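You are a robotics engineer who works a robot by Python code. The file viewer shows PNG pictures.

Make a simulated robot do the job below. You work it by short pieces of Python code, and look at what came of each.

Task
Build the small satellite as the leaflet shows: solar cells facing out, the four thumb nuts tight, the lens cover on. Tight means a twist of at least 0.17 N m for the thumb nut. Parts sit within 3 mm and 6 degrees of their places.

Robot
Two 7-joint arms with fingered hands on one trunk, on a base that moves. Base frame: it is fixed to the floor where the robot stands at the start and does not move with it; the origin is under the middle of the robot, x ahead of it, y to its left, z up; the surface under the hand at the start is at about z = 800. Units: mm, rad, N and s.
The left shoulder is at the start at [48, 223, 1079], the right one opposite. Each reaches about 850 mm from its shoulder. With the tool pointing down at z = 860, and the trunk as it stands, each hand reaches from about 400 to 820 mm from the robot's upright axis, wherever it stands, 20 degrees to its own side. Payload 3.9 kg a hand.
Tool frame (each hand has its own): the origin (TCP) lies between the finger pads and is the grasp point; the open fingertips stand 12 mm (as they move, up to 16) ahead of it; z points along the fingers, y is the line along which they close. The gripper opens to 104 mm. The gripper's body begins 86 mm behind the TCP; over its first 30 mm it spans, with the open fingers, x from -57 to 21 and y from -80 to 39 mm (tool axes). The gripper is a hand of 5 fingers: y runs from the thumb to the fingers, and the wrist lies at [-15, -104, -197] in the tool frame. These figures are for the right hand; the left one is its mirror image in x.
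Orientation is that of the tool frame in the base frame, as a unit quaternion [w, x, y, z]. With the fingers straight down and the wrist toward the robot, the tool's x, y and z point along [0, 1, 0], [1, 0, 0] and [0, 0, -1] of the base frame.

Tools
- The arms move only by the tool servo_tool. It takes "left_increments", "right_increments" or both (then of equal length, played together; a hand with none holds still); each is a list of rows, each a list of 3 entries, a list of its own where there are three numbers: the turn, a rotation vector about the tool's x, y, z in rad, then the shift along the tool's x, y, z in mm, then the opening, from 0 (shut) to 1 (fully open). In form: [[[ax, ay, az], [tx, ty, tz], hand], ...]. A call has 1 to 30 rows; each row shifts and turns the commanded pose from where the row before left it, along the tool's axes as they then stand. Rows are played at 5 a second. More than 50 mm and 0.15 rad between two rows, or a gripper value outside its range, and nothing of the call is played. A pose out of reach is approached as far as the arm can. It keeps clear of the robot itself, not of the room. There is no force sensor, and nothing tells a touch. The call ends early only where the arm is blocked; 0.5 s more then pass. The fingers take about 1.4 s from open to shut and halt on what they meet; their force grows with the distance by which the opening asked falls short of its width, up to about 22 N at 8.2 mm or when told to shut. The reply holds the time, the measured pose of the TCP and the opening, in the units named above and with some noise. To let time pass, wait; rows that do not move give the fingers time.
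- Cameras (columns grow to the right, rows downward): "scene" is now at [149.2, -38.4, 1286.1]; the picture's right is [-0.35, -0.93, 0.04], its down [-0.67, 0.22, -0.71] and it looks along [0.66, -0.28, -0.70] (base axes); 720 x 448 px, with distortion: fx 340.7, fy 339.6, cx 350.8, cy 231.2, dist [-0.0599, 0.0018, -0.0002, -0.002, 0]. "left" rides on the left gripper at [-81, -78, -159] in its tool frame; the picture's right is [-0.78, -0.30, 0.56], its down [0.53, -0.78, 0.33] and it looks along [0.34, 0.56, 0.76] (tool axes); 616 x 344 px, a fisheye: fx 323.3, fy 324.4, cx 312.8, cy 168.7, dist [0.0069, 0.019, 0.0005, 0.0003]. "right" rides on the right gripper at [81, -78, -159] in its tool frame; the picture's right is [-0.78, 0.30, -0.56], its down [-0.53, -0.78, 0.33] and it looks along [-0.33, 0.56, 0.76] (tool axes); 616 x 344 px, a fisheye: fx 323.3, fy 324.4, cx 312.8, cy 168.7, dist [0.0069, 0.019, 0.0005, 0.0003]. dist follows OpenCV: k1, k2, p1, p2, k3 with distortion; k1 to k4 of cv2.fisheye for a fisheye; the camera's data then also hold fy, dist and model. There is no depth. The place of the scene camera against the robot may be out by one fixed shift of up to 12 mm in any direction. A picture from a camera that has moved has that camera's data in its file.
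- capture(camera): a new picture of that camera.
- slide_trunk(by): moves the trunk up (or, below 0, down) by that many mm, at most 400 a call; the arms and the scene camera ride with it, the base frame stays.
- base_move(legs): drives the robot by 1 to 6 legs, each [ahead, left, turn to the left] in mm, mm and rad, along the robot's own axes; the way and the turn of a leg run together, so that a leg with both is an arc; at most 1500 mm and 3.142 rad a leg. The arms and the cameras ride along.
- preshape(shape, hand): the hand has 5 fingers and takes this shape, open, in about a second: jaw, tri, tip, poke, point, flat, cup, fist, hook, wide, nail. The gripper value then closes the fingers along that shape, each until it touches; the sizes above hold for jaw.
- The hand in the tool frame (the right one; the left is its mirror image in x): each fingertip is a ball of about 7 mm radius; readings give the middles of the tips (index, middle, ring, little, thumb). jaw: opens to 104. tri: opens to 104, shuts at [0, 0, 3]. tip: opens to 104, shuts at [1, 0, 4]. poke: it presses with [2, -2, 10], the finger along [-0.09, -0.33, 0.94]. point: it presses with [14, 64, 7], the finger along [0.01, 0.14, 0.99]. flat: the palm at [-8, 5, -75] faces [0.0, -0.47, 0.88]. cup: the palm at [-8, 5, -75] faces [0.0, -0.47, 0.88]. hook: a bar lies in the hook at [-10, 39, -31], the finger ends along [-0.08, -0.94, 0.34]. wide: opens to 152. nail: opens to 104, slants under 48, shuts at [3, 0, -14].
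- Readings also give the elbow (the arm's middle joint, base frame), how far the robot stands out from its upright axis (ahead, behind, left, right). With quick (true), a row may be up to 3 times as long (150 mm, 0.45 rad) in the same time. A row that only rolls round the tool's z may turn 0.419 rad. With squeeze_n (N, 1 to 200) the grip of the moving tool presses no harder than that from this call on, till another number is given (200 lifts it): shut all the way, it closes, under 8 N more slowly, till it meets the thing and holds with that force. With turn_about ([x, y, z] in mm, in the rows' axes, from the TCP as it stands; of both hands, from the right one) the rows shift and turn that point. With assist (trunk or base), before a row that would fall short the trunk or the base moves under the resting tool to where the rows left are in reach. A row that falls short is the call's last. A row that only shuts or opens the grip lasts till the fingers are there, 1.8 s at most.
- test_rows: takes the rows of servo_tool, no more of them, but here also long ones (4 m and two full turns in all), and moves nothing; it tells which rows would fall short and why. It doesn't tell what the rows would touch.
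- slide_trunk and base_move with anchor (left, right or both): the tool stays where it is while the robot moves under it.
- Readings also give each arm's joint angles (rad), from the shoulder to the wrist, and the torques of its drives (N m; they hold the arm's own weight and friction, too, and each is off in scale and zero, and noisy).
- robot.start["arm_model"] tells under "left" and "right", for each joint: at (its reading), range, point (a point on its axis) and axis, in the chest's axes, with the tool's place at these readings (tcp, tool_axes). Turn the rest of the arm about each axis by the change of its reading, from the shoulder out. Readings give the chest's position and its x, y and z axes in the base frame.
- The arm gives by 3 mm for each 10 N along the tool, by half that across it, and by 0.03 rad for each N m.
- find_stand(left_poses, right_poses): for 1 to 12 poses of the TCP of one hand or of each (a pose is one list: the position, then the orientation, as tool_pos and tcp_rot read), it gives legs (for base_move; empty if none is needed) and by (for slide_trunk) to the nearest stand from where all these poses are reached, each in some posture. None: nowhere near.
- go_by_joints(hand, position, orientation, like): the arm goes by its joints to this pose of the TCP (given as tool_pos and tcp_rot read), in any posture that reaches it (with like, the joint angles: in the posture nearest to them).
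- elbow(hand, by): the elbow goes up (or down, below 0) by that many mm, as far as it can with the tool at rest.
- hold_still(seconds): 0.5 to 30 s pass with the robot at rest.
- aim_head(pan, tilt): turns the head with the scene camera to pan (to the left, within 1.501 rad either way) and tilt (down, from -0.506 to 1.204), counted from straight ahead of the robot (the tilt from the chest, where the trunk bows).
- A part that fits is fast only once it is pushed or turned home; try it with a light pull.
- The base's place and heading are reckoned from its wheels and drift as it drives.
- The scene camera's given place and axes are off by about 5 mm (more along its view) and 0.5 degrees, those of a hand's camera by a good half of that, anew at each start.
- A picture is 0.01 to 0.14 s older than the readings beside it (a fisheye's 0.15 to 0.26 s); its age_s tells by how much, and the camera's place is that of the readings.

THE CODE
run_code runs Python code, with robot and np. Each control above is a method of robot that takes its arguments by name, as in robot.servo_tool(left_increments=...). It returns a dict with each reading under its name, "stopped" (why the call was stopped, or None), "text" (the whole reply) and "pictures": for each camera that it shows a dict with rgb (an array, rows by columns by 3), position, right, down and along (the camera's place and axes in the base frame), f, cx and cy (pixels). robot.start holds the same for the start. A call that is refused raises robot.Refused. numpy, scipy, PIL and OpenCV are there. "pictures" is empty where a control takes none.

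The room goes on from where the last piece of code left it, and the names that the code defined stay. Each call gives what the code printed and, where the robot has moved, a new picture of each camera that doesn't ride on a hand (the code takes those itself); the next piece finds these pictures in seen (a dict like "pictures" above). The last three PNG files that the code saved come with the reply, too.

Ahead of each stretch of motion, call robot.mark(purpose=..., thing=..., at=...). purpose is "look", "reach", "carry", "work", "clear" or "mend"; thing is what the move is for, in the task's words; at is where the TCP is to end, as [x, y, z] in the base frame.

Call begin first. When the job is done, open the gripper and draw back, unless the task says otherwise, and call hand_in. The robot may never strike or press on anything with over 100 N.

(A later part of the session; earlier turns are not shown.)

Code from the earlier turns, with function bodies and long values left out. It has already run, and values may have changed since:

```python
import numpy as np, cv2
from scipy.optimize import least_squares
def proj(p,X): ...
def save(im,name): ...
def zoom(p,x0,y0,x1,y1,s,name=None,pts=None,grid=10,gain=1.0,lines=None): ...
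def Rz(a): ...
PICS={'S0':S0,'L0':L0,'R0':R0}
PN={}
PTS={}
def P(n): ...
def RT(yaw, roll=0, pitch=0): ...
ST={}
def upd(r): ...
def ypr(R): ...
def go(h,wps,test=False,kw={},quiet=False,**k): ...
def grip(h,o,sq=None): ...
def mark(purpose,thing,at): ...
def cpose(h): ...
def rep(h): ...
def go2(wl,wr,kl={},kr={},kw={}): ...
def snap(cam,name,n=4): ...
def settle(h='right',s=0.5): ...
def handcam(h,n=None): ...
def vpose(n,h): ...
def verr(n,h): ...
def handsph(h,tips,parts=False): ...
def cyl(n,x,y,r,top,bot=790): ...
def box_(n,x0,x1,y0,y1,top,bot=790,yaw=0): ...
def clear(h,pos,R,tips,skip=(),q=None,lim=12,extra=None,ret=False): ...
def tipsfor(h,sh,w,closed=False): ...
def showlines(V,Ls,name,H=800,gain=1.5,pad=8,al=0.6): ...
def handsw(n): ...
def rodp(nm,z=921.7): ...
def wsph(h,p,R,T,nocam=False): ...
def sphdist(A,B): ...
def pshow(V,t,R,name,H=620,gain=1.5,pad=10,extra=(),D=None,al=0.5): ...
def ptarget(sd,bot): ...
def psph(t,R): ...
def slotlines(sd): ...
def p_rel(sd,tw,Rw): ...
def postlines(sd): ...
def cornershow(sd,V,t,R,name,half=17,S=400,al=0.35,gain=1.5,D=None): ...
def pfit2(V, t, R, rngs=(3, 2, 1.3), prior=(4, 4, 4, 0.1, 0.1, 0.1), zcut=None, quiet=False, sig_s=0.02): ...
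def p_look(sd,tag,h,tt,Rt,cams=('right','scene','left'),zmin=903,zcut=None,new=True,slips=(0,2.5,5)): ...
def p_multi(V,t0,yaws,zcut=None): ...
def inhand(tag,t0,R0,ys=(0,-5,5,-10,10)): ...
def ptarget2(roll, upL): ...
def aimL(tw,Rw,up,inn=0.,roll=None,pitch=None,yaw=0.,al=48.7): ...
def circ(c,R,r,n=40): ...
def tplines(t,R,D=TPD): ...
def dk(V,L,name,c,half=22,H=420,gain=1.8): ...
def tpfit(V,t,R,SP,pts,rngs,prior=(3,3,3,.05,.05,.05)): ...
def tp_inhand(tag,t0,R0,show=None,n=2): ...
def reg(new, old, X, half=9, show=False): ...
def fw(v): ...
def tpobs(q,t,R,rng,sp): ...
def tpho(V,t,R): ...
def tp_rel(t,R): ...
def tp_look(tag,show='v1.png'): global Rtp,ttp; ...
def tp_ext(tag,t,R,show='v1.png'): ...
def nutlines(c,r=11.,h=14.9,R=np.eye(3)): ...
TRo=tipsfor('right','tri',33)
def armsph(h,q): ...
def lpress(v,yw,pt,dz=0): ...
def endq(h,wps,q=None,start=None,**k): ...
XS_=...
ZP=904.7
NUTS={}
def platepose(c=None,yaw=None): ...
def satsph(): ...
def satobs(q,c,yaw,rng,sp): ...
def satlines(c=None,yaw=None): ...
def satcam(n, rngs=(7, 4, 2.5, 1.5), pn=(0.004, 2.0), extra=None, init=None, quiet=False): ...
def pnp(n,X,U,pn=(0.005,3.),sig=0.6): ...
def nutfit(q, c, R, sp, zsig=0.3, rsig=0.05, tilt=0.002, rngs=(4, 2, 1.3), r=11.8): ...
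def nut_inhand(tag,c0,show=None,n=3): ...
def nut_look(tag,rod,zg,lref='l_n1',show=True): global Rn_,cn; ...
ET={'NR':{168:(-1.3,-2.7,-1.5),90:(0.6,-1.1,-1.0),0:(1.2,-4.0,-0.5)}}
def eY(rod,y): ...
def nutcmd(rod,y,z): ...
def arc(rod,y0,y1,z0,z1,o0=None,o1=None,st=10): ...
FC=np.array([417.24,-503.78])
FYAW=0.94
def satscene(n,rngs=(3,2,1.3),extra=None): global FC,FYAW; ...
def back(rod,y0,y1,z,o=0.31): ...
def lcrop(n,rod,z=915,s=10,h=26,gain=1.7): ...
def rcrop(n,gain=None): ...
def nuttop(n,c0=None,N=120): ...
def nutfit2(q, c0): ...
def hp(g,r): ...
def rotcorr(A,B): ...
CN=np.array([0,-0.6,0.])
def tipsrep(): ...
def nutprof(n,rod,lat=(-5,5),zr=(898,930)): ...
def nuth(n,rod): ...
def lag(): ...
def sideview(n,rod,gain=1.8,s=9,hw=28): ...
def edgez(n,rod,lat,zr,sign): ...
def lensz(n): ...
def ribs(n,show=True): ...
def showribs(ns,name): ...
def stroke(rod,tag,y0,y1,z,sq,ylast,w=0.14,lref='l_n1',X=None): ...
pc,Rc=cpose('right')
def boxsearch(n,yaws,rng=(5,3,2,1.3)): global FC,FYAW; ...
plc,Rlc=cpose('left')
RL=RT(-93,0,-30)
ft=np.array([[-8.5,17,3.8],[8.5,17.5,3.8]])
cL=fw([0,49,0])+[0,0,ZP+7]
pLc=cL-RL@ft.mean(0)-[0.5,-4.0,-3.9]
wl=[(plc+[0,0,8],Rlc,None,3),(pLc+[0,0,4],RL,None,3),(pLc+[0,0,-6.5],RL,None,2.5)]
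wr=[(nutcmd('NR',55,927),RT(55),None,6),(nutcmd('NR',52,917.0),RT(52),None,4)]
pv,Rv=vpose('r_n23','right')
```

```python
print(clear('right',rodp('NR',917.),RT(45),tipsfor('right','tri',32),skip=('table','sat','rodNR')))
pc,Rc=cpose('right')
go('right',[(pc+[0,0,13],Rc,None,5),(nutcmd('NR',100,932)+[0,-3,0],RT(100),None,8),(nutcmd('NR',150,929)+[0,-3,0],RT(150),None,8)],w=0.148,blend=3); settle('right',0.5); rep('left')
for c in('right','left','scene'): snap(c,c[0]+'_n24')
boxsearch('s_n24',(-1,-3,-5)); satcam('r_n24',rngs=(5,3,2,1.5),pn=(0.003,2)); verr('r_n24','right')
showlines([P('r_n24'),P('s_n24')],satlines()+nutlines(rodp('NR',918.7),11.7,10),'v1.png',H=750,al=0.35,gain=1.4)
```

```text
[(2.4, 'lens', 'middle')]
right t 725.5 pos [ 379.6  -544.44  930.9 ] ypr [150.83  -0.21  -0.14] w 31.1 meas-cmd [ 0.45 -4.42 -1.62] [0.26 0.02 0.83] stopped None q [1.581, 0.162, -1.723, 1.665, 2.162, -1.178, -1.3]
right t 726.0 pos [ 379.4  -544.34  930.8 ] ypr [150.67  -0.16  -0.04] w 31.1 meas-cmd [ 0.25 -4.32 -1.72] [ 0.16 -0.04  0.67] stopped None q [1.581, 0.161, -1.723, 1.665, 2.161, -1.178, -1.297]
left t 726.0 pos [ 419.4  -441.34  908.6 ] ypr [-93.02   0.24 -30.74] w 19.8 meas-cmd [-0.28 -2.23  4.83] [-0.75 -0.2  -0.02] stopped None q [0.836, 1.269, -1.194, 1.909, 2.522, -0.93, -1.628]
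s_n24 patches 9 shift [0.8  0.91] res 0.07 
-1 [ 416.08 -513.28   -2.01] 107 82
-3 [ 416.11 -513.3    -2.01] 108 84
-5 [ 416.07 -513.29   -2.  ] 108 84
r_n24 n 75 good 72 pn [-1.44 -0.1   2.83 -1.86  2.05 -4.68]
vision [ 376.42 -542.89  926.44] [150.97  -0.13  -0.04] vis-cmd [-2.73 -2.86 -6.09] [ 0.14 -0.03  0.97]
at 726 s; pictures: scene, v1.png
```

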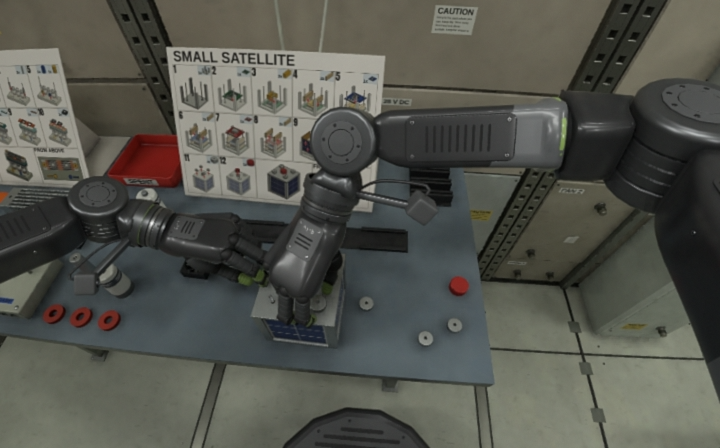

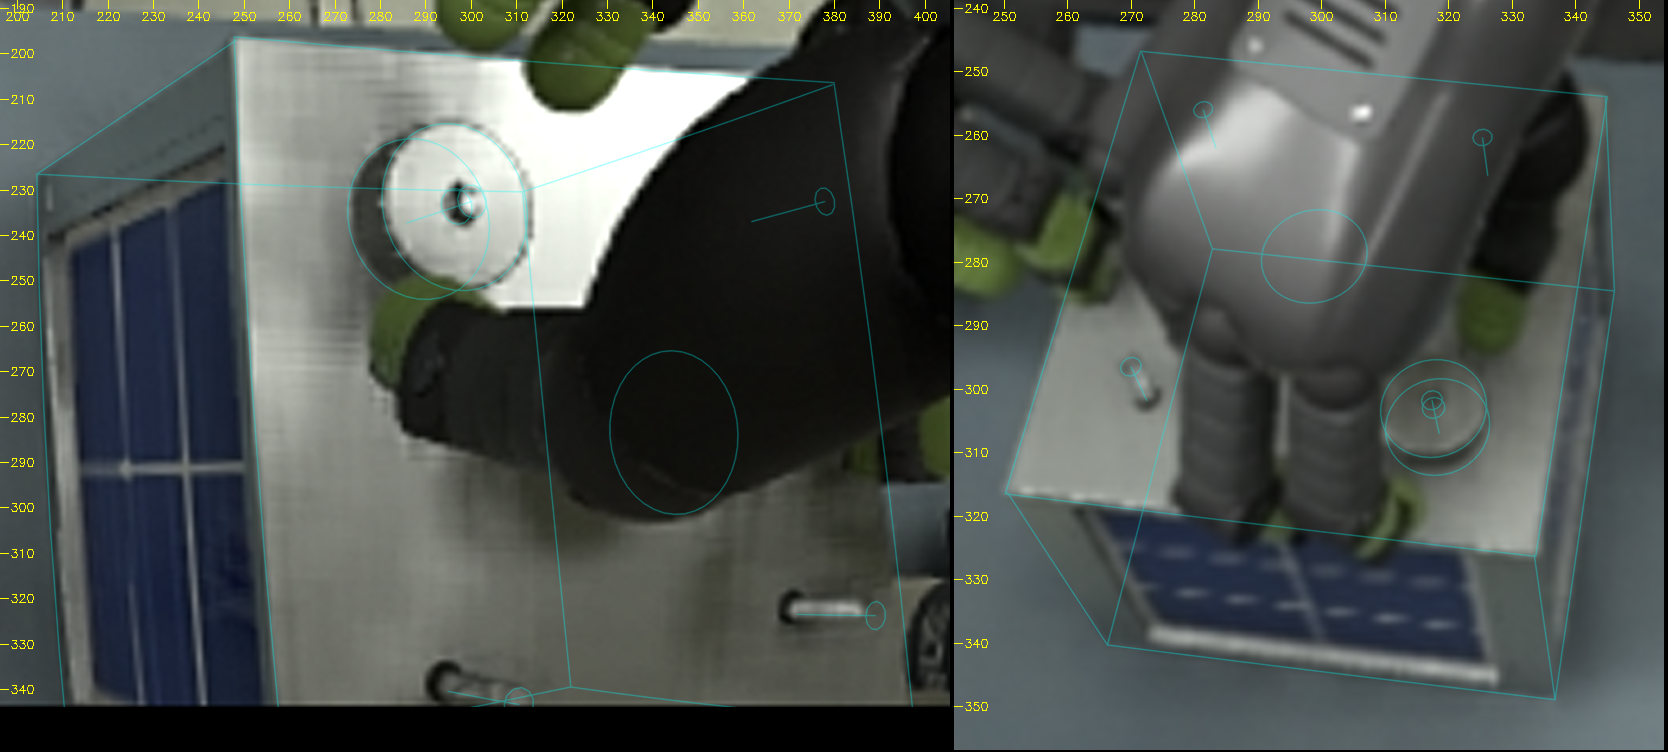

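```python
ET['NR']={168:(-2.0,-3.6,-4.6),150:(-2.0,-3.7,-4.6),90:(0.0,-3.5,-4.0),0:(1.2,-4.0,-4.4)}
mark('work','first thumb nut (last twist)',rodp('NR',917))
go('right',[(nutcmd('NR',150,917.0),RT(150),None,4)]); snap('right','r_n25o',4)
q=dict(handcam('right'),rgb=PICS['r_n25o']['rgb']); print(nutfit2(q,np.array([-0.5,-0.5,-1.6]))[0])
grip('right',0.08,16); tipsrep(); snap('right','r_n25a',6); snap('left','l_n25a'); done=['r_n25a']
for t_,(y0,y1) in zip('bcd',((150,143),(143,136),(136,129))):
    go('right',arc('NR',y0,y1,917.0,917.0),w=0.06,blend=0); tipsrep(); snap('right','r_n25'+t_,6); done.append('r_n25'+t_)
snap('left','l_n25d'); reg('l_n25d','l_n25a',[fw([-34,34,912]),fw([0,56,868]),fw([0,56,840]),fw([-43,56,868]),fw([-43,56,812]),fw([43,56,812]),PTS['tube2']],9,True)
showribs(done,'v1.png'); save(np.hstack([cv2.resize(rcrop(n,1.1),(450,450)) for n in done]),'v2.png')
```

```text
right t 727.5 pos [ 383.7  -544.74  917.7 ] ypr [150.67  -0.16  -0.04] w 31.1 meas-cmd [ 1.29 -2.66 -3.9 ] [ 0.16 -0.04  0.67] stopped None q [1.559, 0.162, -1.731, 1.648, 2.145, -1.176, -1.318]
[ 1.4 -0.5 -1.6]
right t 730.8 pos [ 382.8  -543.04  920.9 ] ypr [150.67  -0.16  -0.04] w 10.2 meas-cmd [ 0.39 -0.96 -0.7 ] [ 0.16 -0.04  0.67] stopped None q [1.56, 0.162, -1.73, 1.648, 2.147, -1.178, -1.316]
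[[9.0, 12.9, 3.7], [-9.1, 9.5, 3.0], [-24.9, -6.6, -55.4], [-35.8, -8.6, -62.2], [-1.1, -13.4, 3.2]]
tips [ 9.  12.9  3.7] [-9.1  9.5  3. ] [ -1.1 -13.4   3.2] w 10.2 twist lag 2.4 deg torques [14.06, -0.8, 5.29, 1.22, 0.44, -0.13, 0.11]
right t 732.5 pos [ 382.1  -542.64  920.  ] ypr [144.    -0.05   0.15] w 8.0 meas-cmd [-0.12 -0.6  -1.53] [-0.05 -0.15  1.  ] stopped None q [1.59, 0.192, -1.756, 1.702, 2.136, -1.082, -1.204]
tips [ 7.6 10.1  4.1] [-8.  10.2  4.2] [-0.8 -4.6  0.2] w 8.0 twist lag 2.3 deg torques [13.82, 1.6, 4.51, -0.33, -0.37, -0.51, 0.1]
right t 733.8 pos [ 381.8  -542.64  921.2 ] ypr [136.78  -0.21   0.09] w 7.6 meas-cmd [-0.23 -0.63 -0.26] [ 0.09 -0.21  0.78] stopped None q [1.604, 0.225, -1.768, 1.759, 2.096, -0.99, -1.073]
tips [ 9.  11.   3.4] [-8.  10.2  4.2] [-1.1 -8.9  2.5] w 7.6 twist lag 4.7 deg torques [13.77, 1.48, 3.57, -0.18, -0.47, -1.03, 0.16]
right t 735.5 pos [ 382.2  -543.04  921.1 ] ypr [129.88  -0.32   0.12] w 9.5 meas-cmd [ 0.35 -1.05 -0.29] [ 0.11 -0.32  0.88] stopped None q [1.621, 0.257, -1.789, 1.812, 2.047, -0.901, -0.935]
tips [ 9.  11.   3.4] [-8.  10.2  4.2] [  0.5 -13.    2.7] w 9.5 twist lag 0.0 deg torques [13.57, 1.73, 2.92, 0.42, -0.23, -1.15, 0.19]
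l_n25d patches 4 shift [ 3.5  -3.19] res 4.56 [[4.0, -3.8], [3.6, -3.8], [3.4, -2.6], [0.6, 1.1]]
at 735 s; pictures: scene, v1.png, v2.png
```

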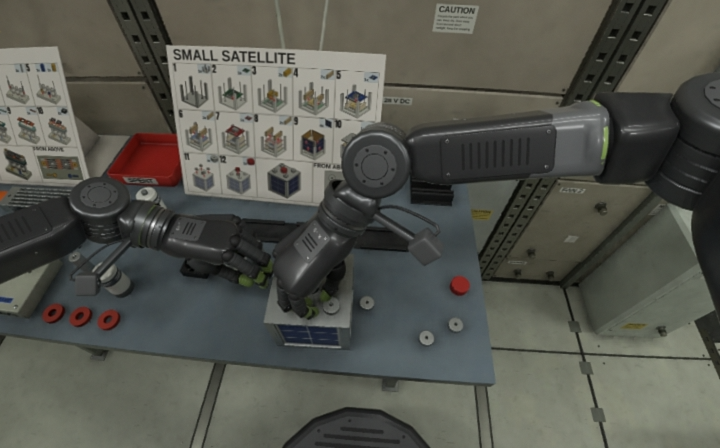

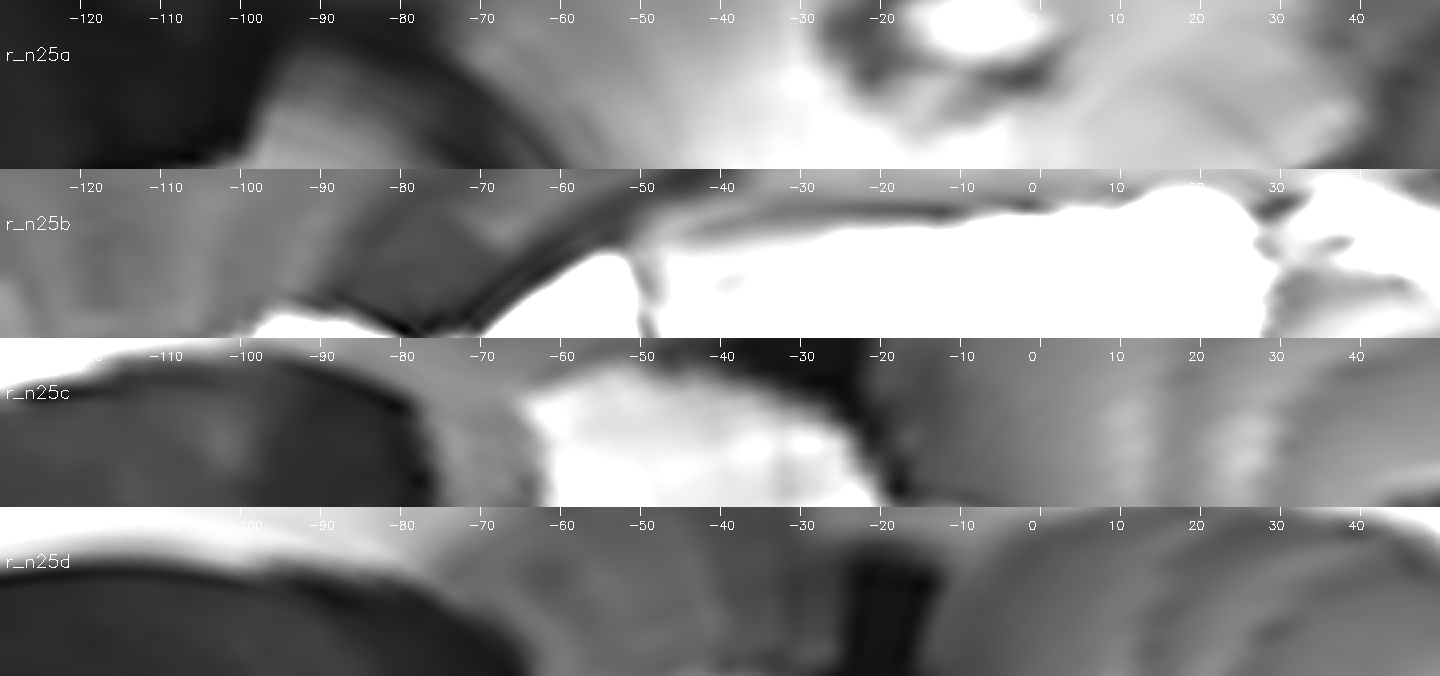

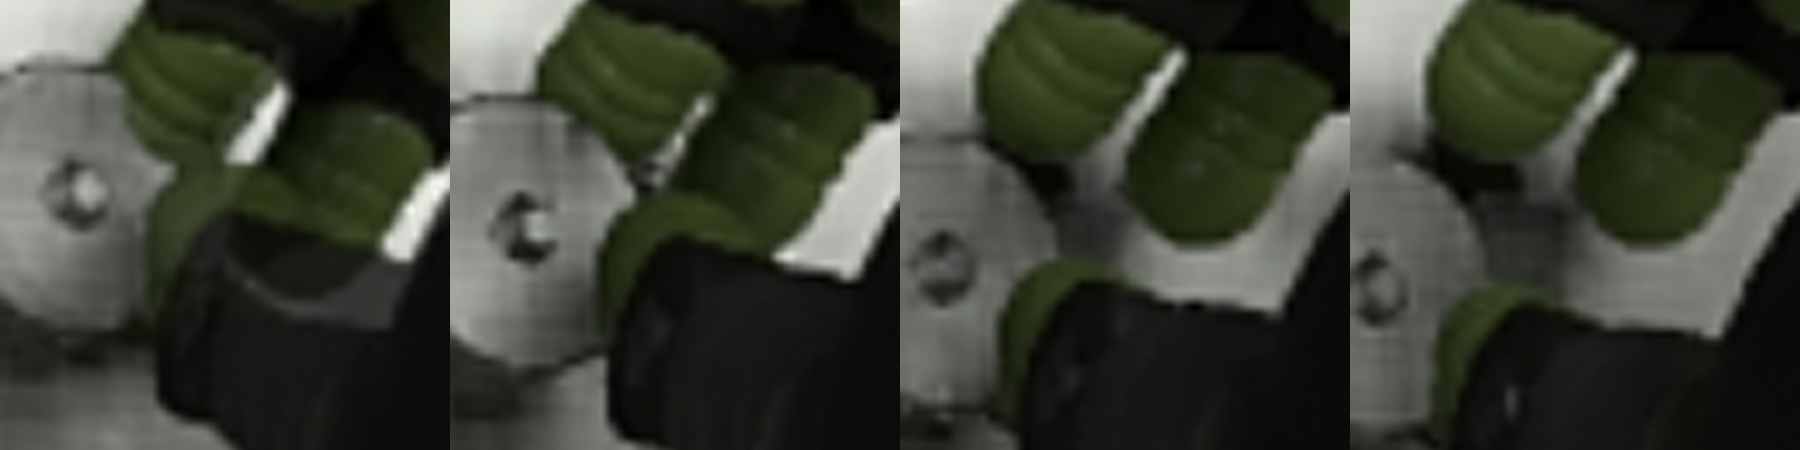

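```python
rep('right'); rep('left'); print(ST['left_fingertips'])
for c in('right','left','scene'): snap(c,c[0]+'_n26')
save(np.vstack([np.hstack([zoom(P(n),240,80,480,340,3.4,gain=1.4) for n in('l_n25a','l_n26')]),np.hstack([zoom(P(n),170,84,410,344,3.4,gain=1.6) for n in('r_n25o','r_n26')])]),'v1.png')
FC0=FC.copy(); FC=FC+[-3,-16]; boxsearch('s_n26',(-2,2,5),rng=(7,5,3,2,1.3))
save(zoom(P('s_n26'),220,225,400,360,6,gain=1.6,lines=[proj(P('s_n26'),l) for l in satlines()]),'v2.png')
```

```text
right t 735.5 pos [ 382.2  -543.04  921.1 ] ypr [129.88  -0.32   0.12] w 9.5 meas-cmd [ 0.35 -1.05 -0.29] [ 0.11 -0.32  0.88] stopped None q [1.621, 0.257, -1.789, 1.812, 2.047, -0.901, -0.935]
left t 735.5 pos [ 420.8  -440.84  901.8 ] ypr [-92.8    0.16 -30.26] w 18.4 meas-cmd [ 1.12 -1.73 -1.97] [-0.27 -0.15  0.2 ] stopped None q [0.84, 1.267, -1.199, 1.913, 2.506, -0.923, -1.616]
[[-8.7, 16.5, 4.2], [8.0, 17.1, 4.2], [24.5, -6.8, -54.7], [35.6, -8.3, -61.7], [0.5, -18.3, 3.5]]
s_n26 patches 11 shift [0.94 0.39] res 0.14 
-2 [ 411.68 -529.76    1.76] 114 92
2 [ 411.67 -529.75    1.77] 114 93
5 [ 411.67 -529.76    1.77] 114 93
at 735 s; pictures: v1.png, v2.png
```

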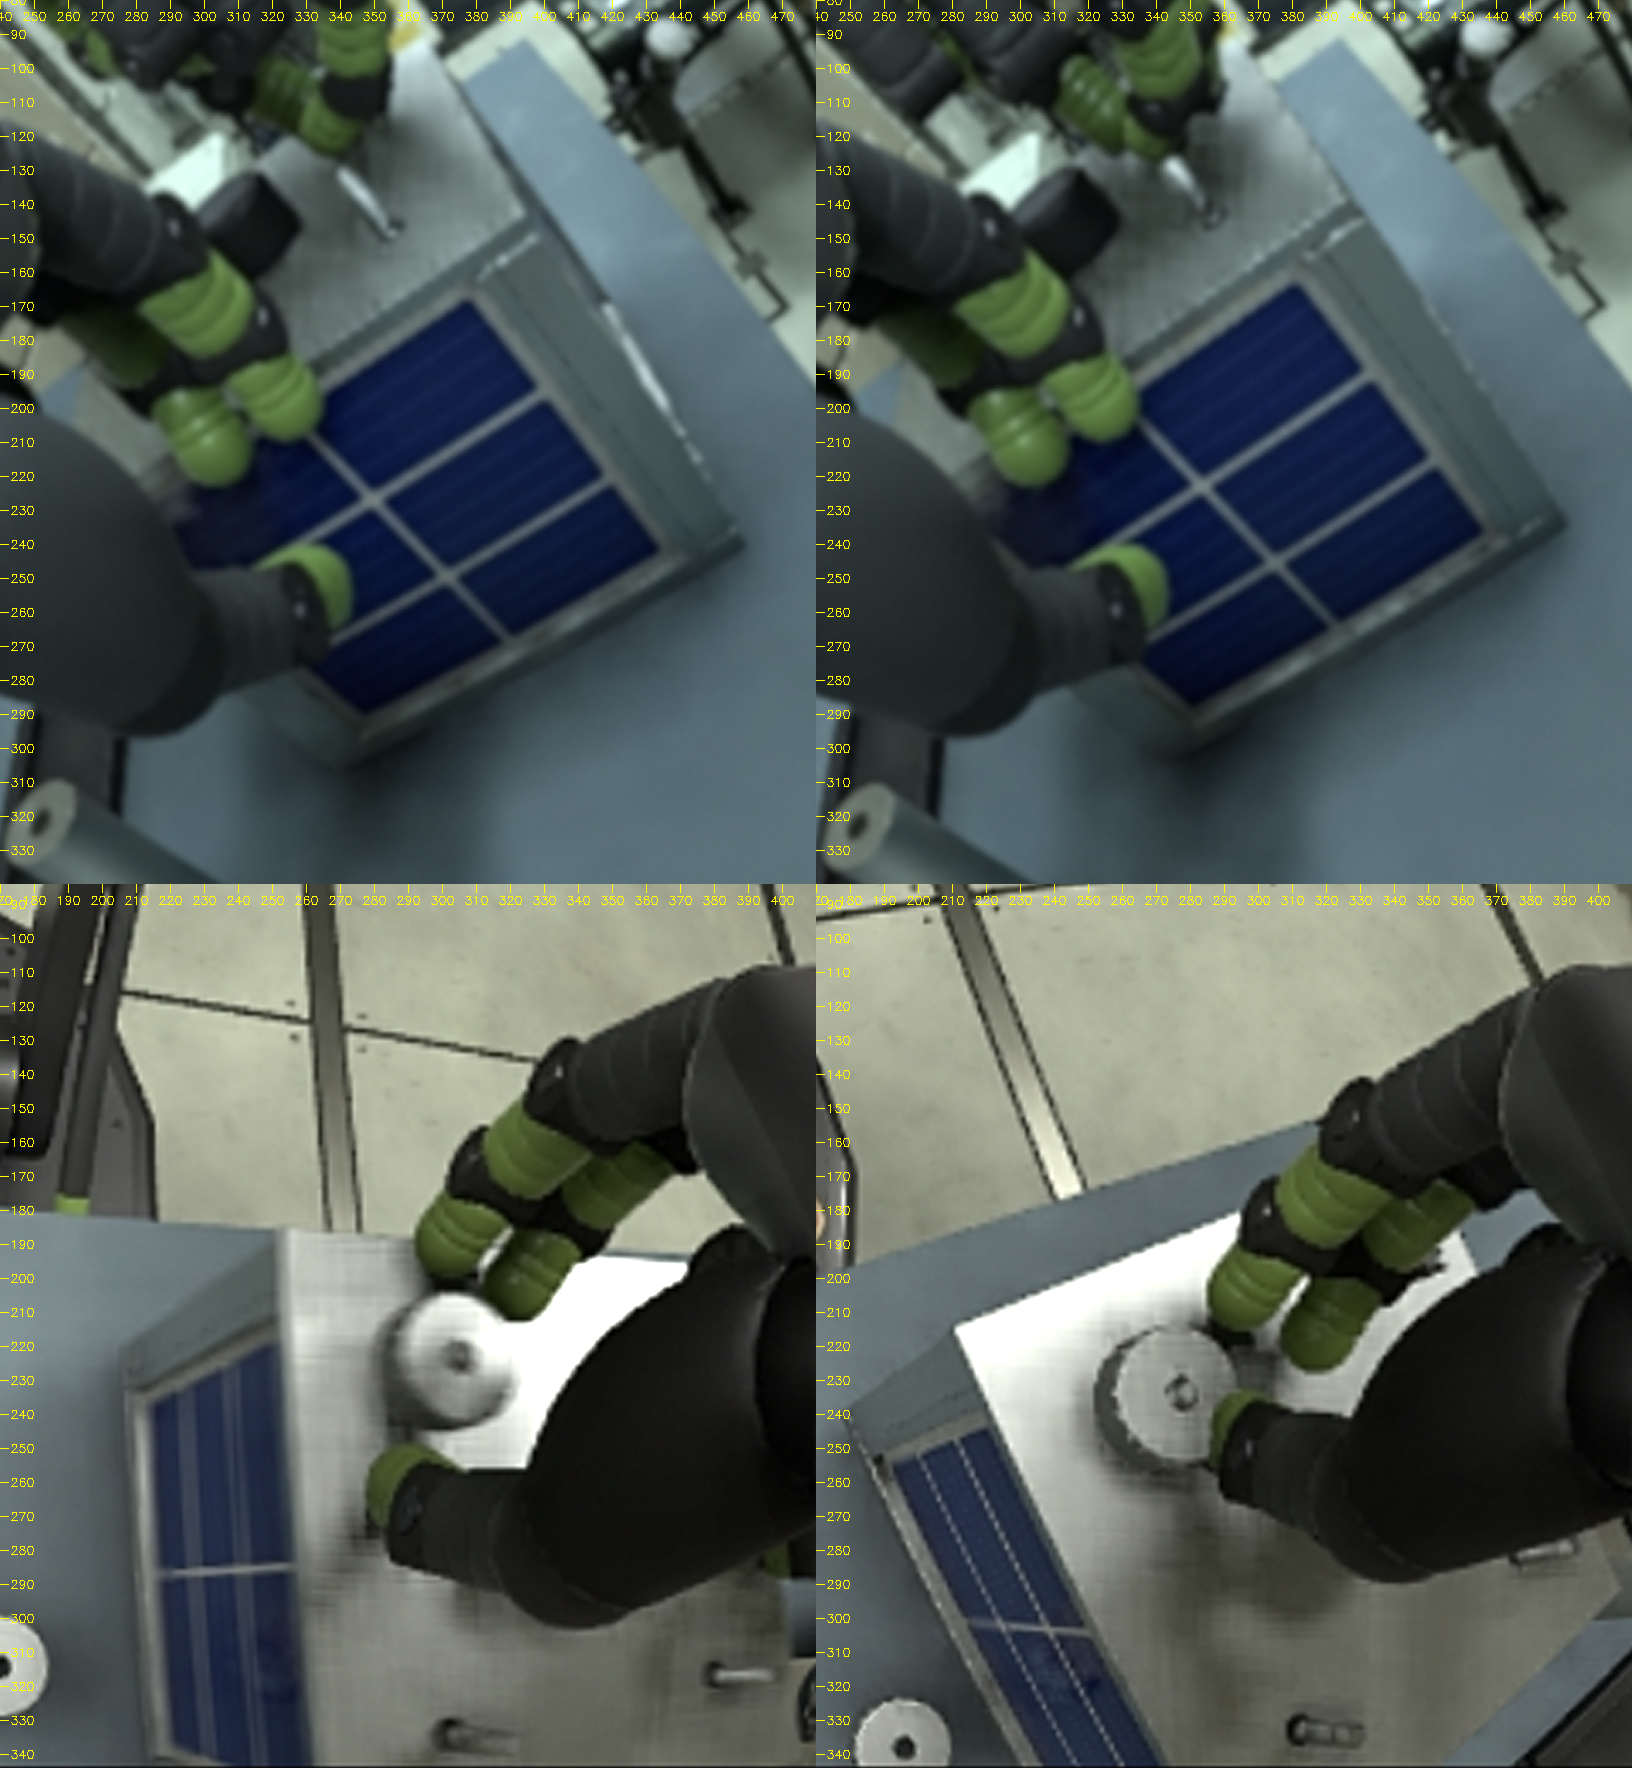

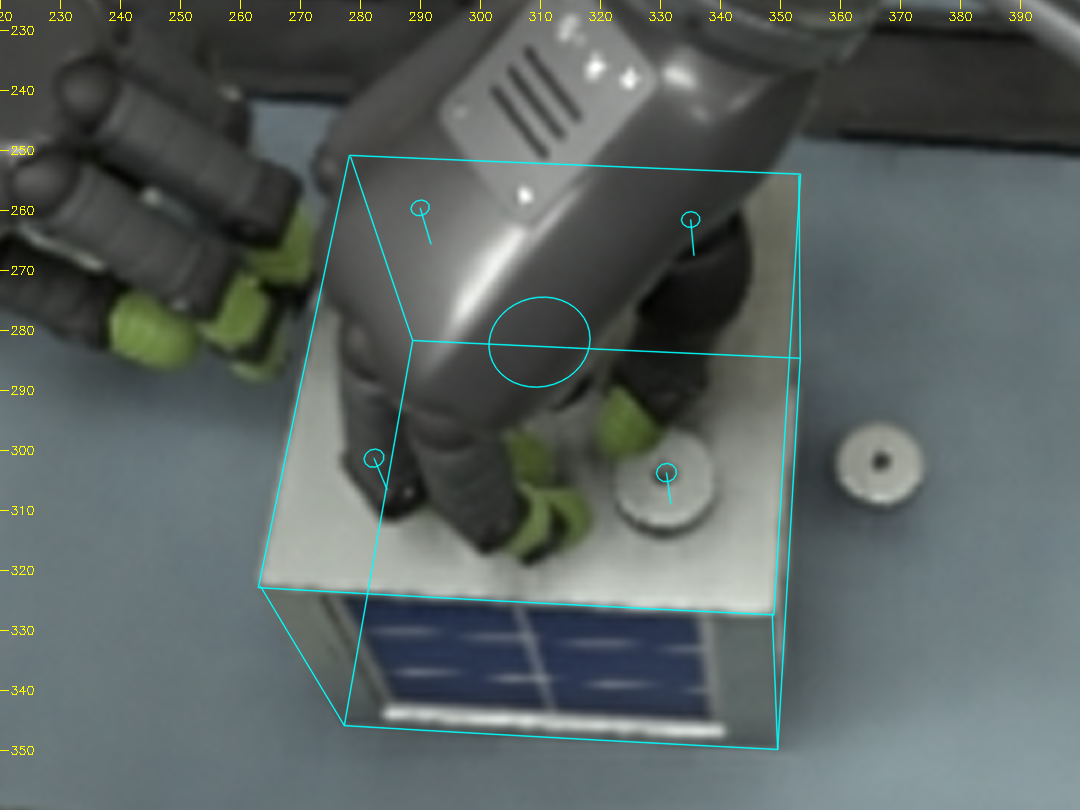

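```python
def setobs():
    box_('sat',FC[0]-60,FC[0]+60,FC[1]-60,FC[1]+60,904.7,yaw=FYAW); cyl('lens',FC[0],FC[1],12,919.3)
    for k in('FL','FR','NL','NR'):
        r_=rodp(k); cyl('rod'+k,r_[0],r_[1],2.4,921.7)
        if k in NUTS: cyl('nut'+k,r_[0],r_[1],12.5,NUTS[k])
setobs()
plc,Rlc=cpose('left'); pc,Rc=cpose('right')
eL=np.array([0.3,-3.3,-3.8]); gl=np.r_[FC,917.2]-eL
wl=[(plc+[0,22,24],Rlc,None,8)]
wr=[(pc+[0,1,18],Rc,0.2,6),(gl+[0,0,20],RT(92),0.36,10),(gl+[0,0,14],RT(92),0.36,5)]
Ls=wsph('left',plc+[0,22,24],Rlc,handsph('left',ST['left_fingertips'])); print(sphdist(Ls,wsph('right',np.array([424,-508,917.]),RT(92),TRo)))
mark('mend','satellite (slide it back by its lens)',gl)
go2(wl,wr,kr=dict(w=0.12,blend=4)); settle('right',0.5)
for c in('right','scene'): snap(c,c[0]+'_n27')
satscene('s_n27'); satcam('r_n27',rngs=(5,3,2,1.5),pn=(0.003,2)); verr('r_n27','right')
showlines([P('r_n27'),P('s_n27')],satlines()+nutlines(rodp('NR',918.7),11.7,10),'v1.png',H=750,al=0.35,gain=1.4)
```

```text
8.209581437457
left t 739.1 pos [ 420.09 -419.24  926.  ] ypr [-92.8    0.16 -30.26] w 18.4 meas-cmd [ 0.42 -2.13 -1.77] [-0.27 -0.15  0.2 ] stopped None q [0.855, 1.325, -1.164, 1.906, 2.548, -0.993, -1.616]
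right t 739.1 pos [ 410.   -530.04  933.5 ] ypr [92.98  0.11 -0.  ] w 36.7 meas-cmd [-1.38 -3.59 -1.5 ] [-0.    0.11  0.98] stopped None q [1.894, 0.23, -2.053, 1.955, 1.691, -0.445, 0.012]
right t 739.6 pos [ 410.4  -530.04  933.1 ] ypr [92.98  0.11 -0.  ] w 36.7 meas-cmd [-0.98 -3.59 -1.9 ] [-0.    0.11  0.98] stopped None q [1.894, 0.23, -2.053, 1.953, 1.691, -0.445, 0.012]
s_n27 patches 12 shift [0.63 1.41] res 0.08 
box [ 410.42 -531.69    3.62] moved [-1.25 -1.93  1.85] n 101 good 76
r_n27 n 149 good 121 pn [-30.33  23.43   7.94   5.4    5.82   3.36]
vision [ 411.28 -529.11  931.7 ] [93.27  1.62  1.73] vis-cmd [-0.09 -2.66 -3.3 ] [-1.81  1.54  1.29]
at 740 s; pictures: scene, v1.png
```

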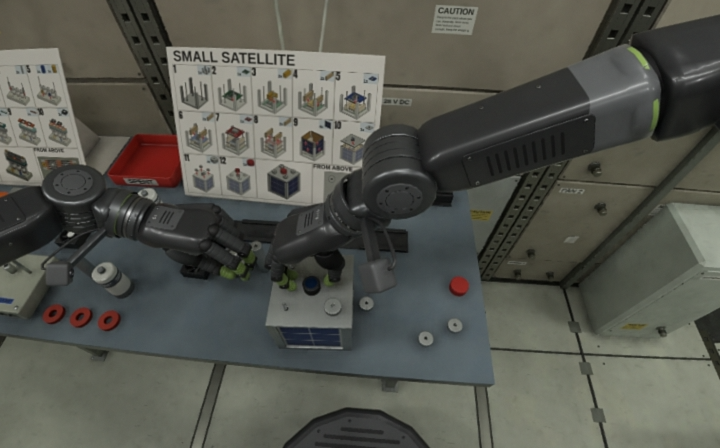

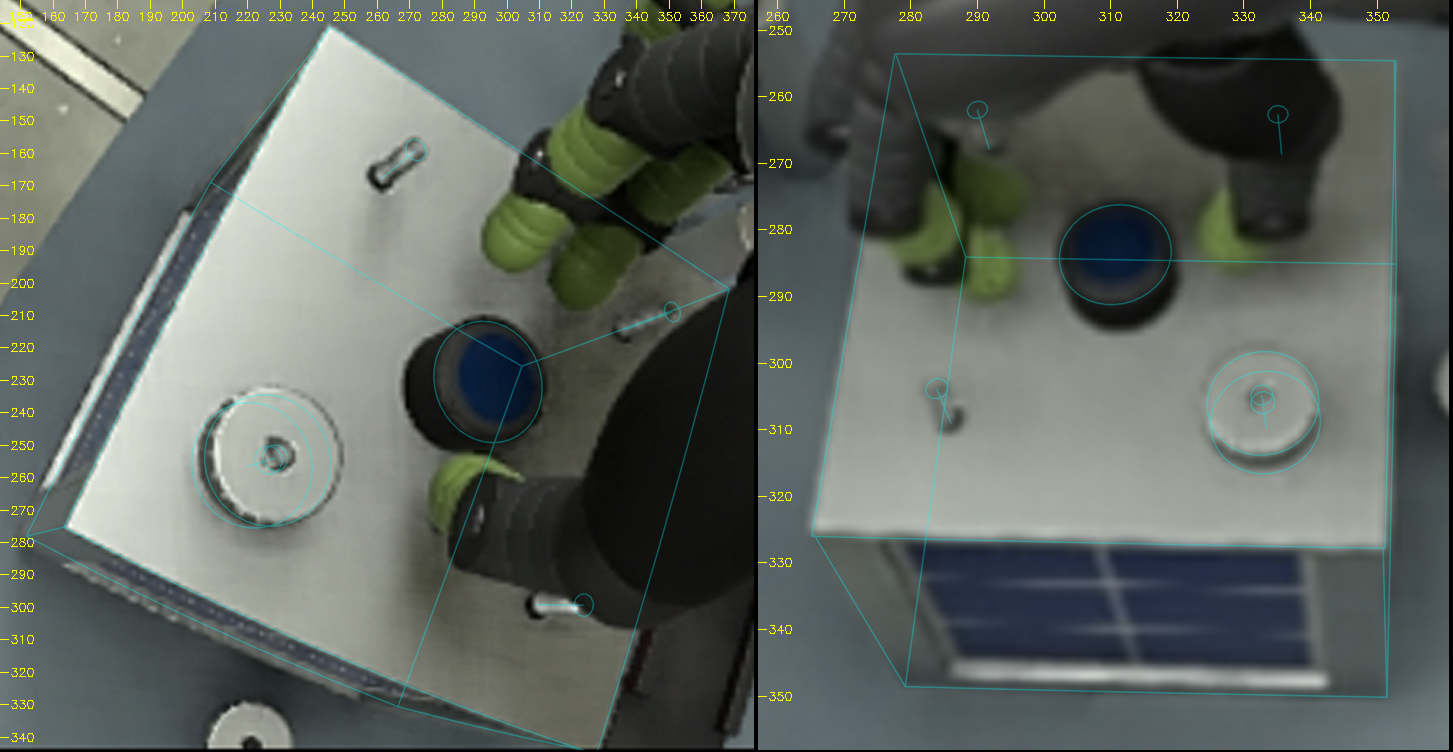

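```python
import inspect
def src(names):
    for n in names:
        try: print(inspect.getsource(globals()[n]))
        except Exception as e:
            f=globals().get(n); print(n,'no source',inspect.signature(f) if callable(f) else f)
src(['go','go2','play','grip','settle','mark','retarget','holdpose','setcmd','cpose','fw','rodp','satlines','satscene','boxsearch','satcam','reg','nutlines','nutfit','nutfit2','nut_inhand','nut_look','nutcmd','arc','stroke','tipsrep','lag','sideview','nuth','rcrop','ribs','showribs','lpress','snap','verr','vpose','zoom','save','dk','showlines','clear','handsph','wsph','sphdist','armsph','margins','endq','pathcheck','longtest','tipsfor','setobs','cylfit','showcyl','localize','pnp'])
```

```text
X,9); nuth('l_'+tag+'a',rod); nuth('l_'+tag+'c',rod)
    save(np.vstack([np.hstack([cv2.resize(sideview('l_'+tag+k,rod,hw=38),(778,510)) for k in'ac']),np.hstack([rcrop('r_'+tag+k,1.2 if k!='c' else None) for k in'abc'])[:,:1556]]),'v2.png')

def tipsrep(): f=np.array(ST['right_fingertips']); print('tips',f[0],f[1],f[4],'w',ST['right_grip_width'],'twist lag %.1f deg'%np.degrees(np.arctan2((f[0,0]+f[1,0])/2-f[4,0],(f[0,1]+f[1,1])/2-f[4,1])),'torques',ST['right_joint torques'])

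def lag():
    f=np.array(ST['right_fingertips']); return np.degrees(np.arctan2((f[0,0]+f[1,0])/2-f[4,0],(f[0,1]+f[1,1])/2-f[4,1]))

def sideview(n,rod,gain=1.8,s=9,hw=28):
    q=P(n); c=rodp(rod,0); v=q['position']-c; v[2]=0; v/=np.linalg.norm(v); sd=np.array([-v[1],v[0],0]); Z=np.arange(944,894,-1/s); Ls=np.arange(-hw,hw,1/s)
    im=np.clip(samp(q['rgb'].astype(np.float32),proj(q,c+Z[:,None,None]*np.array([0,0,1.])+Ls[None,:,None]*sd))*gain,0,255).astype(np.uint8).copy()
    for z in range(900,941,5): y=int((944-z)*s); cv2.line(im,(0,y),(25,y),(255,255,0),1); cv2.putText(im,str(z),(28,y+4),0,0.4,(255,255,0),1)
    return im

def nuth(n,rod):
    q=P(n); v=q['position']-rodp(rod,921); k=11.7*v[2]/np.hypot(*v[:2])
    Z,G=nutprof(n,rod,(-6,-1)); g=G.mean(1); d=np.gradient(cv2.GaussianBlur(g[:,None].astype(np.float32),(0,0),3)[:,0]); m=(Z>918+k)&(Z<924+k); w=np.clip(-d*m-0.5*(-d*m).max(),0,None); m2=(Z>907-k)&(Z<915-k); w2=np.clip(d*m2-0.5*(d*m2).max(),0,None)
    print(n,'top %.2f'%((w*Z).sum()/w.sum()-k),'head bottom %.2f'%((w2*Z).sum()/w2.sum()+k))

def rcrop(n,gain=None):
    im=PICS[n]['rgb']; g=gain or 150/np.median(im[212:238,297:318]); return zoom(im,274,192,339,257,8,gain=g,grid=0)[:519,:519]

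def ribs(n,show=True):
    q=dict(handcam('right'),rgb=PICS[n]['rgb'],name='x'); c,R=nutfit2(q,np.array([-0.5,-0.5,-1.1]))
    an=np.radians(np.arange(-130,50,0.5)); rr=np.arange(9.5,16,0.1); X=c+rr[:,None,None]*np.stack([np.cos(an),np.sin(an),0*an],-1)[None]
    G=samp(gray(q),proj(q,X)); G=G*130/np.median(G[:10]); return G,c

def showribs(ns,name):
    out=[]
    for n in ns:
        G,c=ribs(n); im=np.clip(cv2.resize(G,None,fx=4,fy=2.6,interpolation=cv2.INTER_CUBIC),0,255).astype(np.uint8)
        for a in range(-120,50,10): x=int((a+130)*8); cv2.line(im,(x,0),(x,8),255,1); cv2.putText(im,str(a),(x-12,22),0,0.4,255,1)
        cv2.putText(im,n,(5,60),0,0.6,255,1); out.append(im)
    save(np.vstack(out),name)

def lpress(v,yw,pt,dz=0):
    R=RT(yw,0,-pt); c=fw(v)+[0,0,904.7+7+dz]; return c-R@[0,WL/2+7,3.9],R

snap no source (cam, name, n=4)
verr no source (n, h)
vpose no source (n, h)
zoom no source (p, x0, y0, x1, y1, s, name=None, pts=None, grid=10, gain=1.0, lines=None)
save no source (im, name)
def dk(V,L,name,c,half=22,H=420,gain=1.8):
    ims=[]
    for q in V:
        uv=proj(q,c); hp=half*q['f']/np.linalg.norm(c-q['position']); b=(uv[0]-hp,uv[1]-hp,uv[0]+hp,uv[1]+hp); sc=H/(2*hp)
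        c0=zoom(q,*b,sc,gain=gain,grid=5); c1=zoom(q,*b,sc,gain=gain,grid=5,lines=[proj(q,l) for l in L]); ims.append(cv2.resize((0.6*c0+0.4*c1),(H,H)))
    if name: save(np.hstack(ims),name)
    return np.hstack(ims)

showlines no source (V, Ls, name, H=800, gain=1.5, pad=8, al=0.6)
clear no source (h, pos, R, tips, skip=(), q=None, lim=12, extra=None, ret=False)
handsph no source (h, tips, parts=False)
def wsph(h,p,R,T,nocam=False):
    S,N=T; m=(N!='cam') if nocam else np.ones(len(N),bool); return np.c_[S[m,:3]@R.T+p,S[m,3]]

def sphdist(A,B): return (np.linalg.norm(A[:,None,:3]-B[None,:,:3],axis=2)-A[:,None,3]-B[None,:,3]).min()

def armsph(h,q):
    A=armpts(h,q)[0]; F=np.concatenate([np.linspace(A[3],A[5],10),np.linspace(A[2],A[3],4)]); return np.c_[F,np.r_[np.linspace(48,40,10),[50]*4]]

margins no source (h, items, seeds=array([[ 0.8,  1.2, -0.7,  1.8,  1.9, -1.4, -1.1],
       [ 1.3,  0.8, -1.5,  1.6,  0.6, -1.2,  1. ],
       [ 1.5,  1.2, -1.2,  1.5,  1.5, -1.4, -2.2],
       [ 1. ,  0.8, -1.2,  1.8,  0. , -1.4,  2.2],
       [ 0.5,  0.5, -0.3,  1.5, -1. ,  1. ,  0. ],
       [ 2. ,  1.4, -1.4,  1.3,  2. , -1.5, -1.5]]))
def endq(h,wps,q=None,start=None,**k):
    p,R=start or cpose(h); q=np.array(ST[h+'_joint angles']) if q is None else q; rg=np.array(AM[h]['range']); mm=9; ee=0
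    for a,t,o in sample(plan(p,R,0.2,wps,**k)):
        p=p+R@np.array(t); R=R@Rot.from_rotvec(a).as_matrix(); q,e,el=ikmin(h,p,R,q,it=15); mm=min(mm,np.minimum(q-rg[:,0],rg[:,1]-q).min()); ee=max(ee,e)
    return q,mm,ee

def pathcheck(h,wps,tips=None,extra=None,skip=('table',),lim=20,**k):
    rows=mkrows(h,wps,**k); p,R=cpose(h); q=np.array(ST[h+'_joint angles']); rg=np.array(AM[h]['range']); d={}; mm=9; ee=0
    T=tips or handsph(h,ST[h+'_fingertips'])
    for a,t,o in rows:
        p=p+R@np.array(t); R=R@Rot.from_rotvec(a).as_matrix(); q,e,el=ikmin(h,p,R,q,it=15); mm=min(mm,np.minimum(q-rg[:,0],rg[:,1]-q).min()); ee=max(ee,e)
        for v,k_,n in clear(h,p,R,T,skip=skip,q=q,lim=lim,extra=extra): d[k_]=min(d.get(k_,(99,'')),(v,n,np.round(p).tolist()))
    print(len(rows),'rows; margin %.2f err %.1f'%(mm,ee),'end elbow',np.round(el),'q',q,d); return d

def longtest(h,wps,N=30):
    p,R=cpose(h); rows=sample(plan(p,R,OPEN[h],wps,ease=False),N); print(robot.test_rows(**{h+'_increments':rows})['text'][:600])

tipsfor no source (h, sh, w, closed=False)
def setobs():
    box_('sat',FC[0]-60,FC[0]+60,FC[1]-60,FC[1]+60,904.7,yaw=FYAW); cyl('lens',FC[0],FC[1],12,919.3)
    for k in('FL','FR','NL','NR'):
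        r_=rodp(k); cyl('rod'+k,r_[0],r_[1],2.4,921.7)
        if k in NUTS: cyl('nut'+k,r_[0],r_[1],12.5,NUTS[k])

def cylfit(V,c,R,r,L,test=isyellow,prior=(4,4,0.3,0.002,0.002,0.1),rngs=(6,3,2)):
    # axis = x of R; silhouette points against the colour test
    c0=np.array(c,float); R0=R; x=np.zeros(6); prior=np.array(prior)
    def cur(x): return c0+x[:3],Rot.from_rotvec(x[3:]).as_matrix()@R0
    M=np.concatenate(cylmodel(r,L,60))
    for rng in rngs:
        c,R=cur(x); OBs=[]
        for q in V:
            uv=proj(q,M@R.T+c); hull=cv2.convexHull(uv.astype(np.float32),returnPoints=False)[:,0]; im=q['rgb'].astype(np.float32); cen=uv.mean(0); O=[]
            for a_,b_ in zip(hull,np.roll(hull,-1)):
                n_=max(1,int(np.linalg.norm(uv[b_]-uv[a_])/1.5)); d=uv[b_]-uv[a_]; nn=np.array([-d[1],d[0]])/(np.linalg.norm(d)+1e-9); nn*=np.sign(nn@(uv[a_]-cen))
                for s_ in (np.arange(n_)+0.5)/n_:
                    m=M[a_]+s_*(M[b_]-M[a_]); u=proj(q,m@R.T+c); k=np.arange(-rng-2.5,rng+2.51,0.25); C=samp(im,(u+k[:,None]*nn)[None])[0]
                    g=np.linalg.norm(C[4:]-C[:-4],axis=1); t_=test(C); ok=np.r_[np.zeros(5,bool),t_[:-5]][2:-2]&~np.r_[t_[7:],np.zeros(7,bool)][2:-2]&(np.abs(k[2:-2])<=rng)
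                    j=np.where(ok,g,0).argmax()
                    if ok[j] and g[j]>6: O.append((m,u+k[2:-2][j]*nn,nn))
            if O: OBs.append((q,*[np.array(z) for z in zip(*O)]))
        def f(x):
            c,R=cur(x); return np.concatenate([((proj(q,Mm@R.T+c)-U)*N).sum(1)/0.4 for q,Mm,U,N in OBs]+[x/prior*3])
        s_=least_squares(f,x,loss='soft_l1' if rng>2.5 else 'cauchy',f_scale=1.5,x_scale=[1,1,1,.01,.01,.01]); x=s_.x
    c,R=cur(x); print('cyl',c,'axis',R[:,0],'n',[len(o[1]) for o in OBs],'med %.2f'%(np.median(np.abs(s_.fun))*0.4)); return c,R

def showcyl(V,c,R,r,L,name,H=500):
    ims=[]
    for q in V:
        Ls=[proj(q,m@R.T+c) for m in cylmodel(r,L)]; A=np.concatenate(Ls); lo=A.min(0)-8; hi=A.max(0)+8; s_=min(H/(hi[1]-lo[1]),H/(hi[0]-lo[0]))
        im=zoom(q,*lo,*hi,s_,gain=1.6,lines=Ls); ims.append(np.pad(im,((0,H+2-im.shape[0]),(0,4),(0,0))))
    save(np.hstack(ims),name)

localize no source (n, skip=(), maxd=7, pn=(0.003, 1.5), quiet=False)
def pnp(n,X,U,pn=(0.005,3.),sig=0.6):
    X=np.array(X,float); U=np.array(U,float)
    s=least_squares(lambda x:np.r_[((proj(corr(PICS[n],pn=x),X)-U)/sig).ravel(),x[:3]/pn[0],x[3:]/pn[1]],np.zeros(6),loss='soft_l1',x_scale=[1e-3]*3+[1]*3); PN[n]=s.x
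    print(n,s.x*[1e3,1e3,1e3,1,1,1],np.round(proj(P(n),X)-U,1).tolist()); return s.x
at 740 s; pictures: none, as the robot has not moved
```

```python
L=open('lib.py').read()
import re
snap('scene','s_m0');snap('right','r_m0');snap('left','l_m0')
satscene('s_m0')
save(zoom(P('s_m0'),200,100,560,380,4,gain=1.2,lines=[proj(P('s_m0'),l) for l in satlines()]),'v1.png')
save(np.hstack([cv2.resize(PICS[n]['rgb'],None,fx=1.6,fy=1.6,interpolation=cv2.INTER_CUBIC) for n in('r_m0','l_m0')]),'v2.png')
rep('right');rep('left');print(cpose('right')[0],ypr(cpose('right')[1]),cpose('left')[0],ypr(cpose('left')[1]))
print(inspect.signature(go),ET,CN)
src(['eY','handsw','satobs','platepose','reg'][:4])
```

```text
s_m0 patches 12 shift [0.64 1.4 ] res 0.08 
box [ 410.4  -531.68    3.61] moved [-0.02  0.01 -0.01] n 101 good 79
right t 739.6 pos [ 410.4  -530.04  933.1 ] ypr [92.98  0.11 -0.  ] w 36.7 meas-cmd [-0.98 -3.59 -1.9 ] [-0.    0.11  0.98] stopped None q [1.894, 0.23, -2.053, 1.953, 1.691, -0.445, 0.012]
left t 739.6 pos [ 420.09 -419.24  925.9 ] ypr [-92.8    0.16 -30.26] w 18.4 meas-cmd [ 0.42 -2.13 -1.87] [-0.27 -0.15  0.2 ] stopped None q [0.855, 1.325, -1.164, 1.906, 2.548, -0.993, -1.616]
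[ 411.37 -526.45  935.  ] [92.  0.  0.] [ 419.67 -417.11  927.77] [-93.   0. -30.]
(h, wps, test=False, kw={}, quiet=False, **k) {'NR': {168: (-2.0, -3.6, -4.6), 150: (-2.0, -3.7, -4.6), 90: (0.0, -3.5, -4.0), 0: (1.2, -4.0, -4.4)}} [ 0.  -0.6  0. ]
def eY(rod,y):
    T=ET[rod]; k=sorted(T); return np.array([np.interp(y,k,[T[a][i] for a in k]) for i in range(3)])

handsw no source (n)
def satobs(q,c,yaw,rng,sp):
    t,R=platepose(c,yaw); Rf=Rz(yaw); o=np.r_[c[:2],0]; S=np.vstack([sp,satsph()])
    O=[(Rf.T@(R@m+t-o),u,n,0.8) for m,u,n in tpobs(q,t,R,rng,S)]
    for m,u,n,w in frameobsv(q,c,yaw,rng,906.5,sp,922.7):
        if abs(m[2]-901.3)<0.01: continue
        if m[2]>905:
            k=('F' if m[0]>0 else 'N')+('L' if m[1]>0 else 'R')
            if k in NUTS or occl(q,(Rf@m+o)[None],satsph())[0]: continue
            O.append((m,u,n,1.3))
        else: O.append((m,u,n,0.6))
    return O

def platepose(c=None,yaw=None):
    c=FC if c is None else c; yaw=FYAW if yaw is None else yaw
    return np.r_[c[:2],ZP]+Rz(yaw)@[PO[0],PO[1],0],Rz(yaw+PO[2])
at 740 s; pictures: v1.png, v2.png
```

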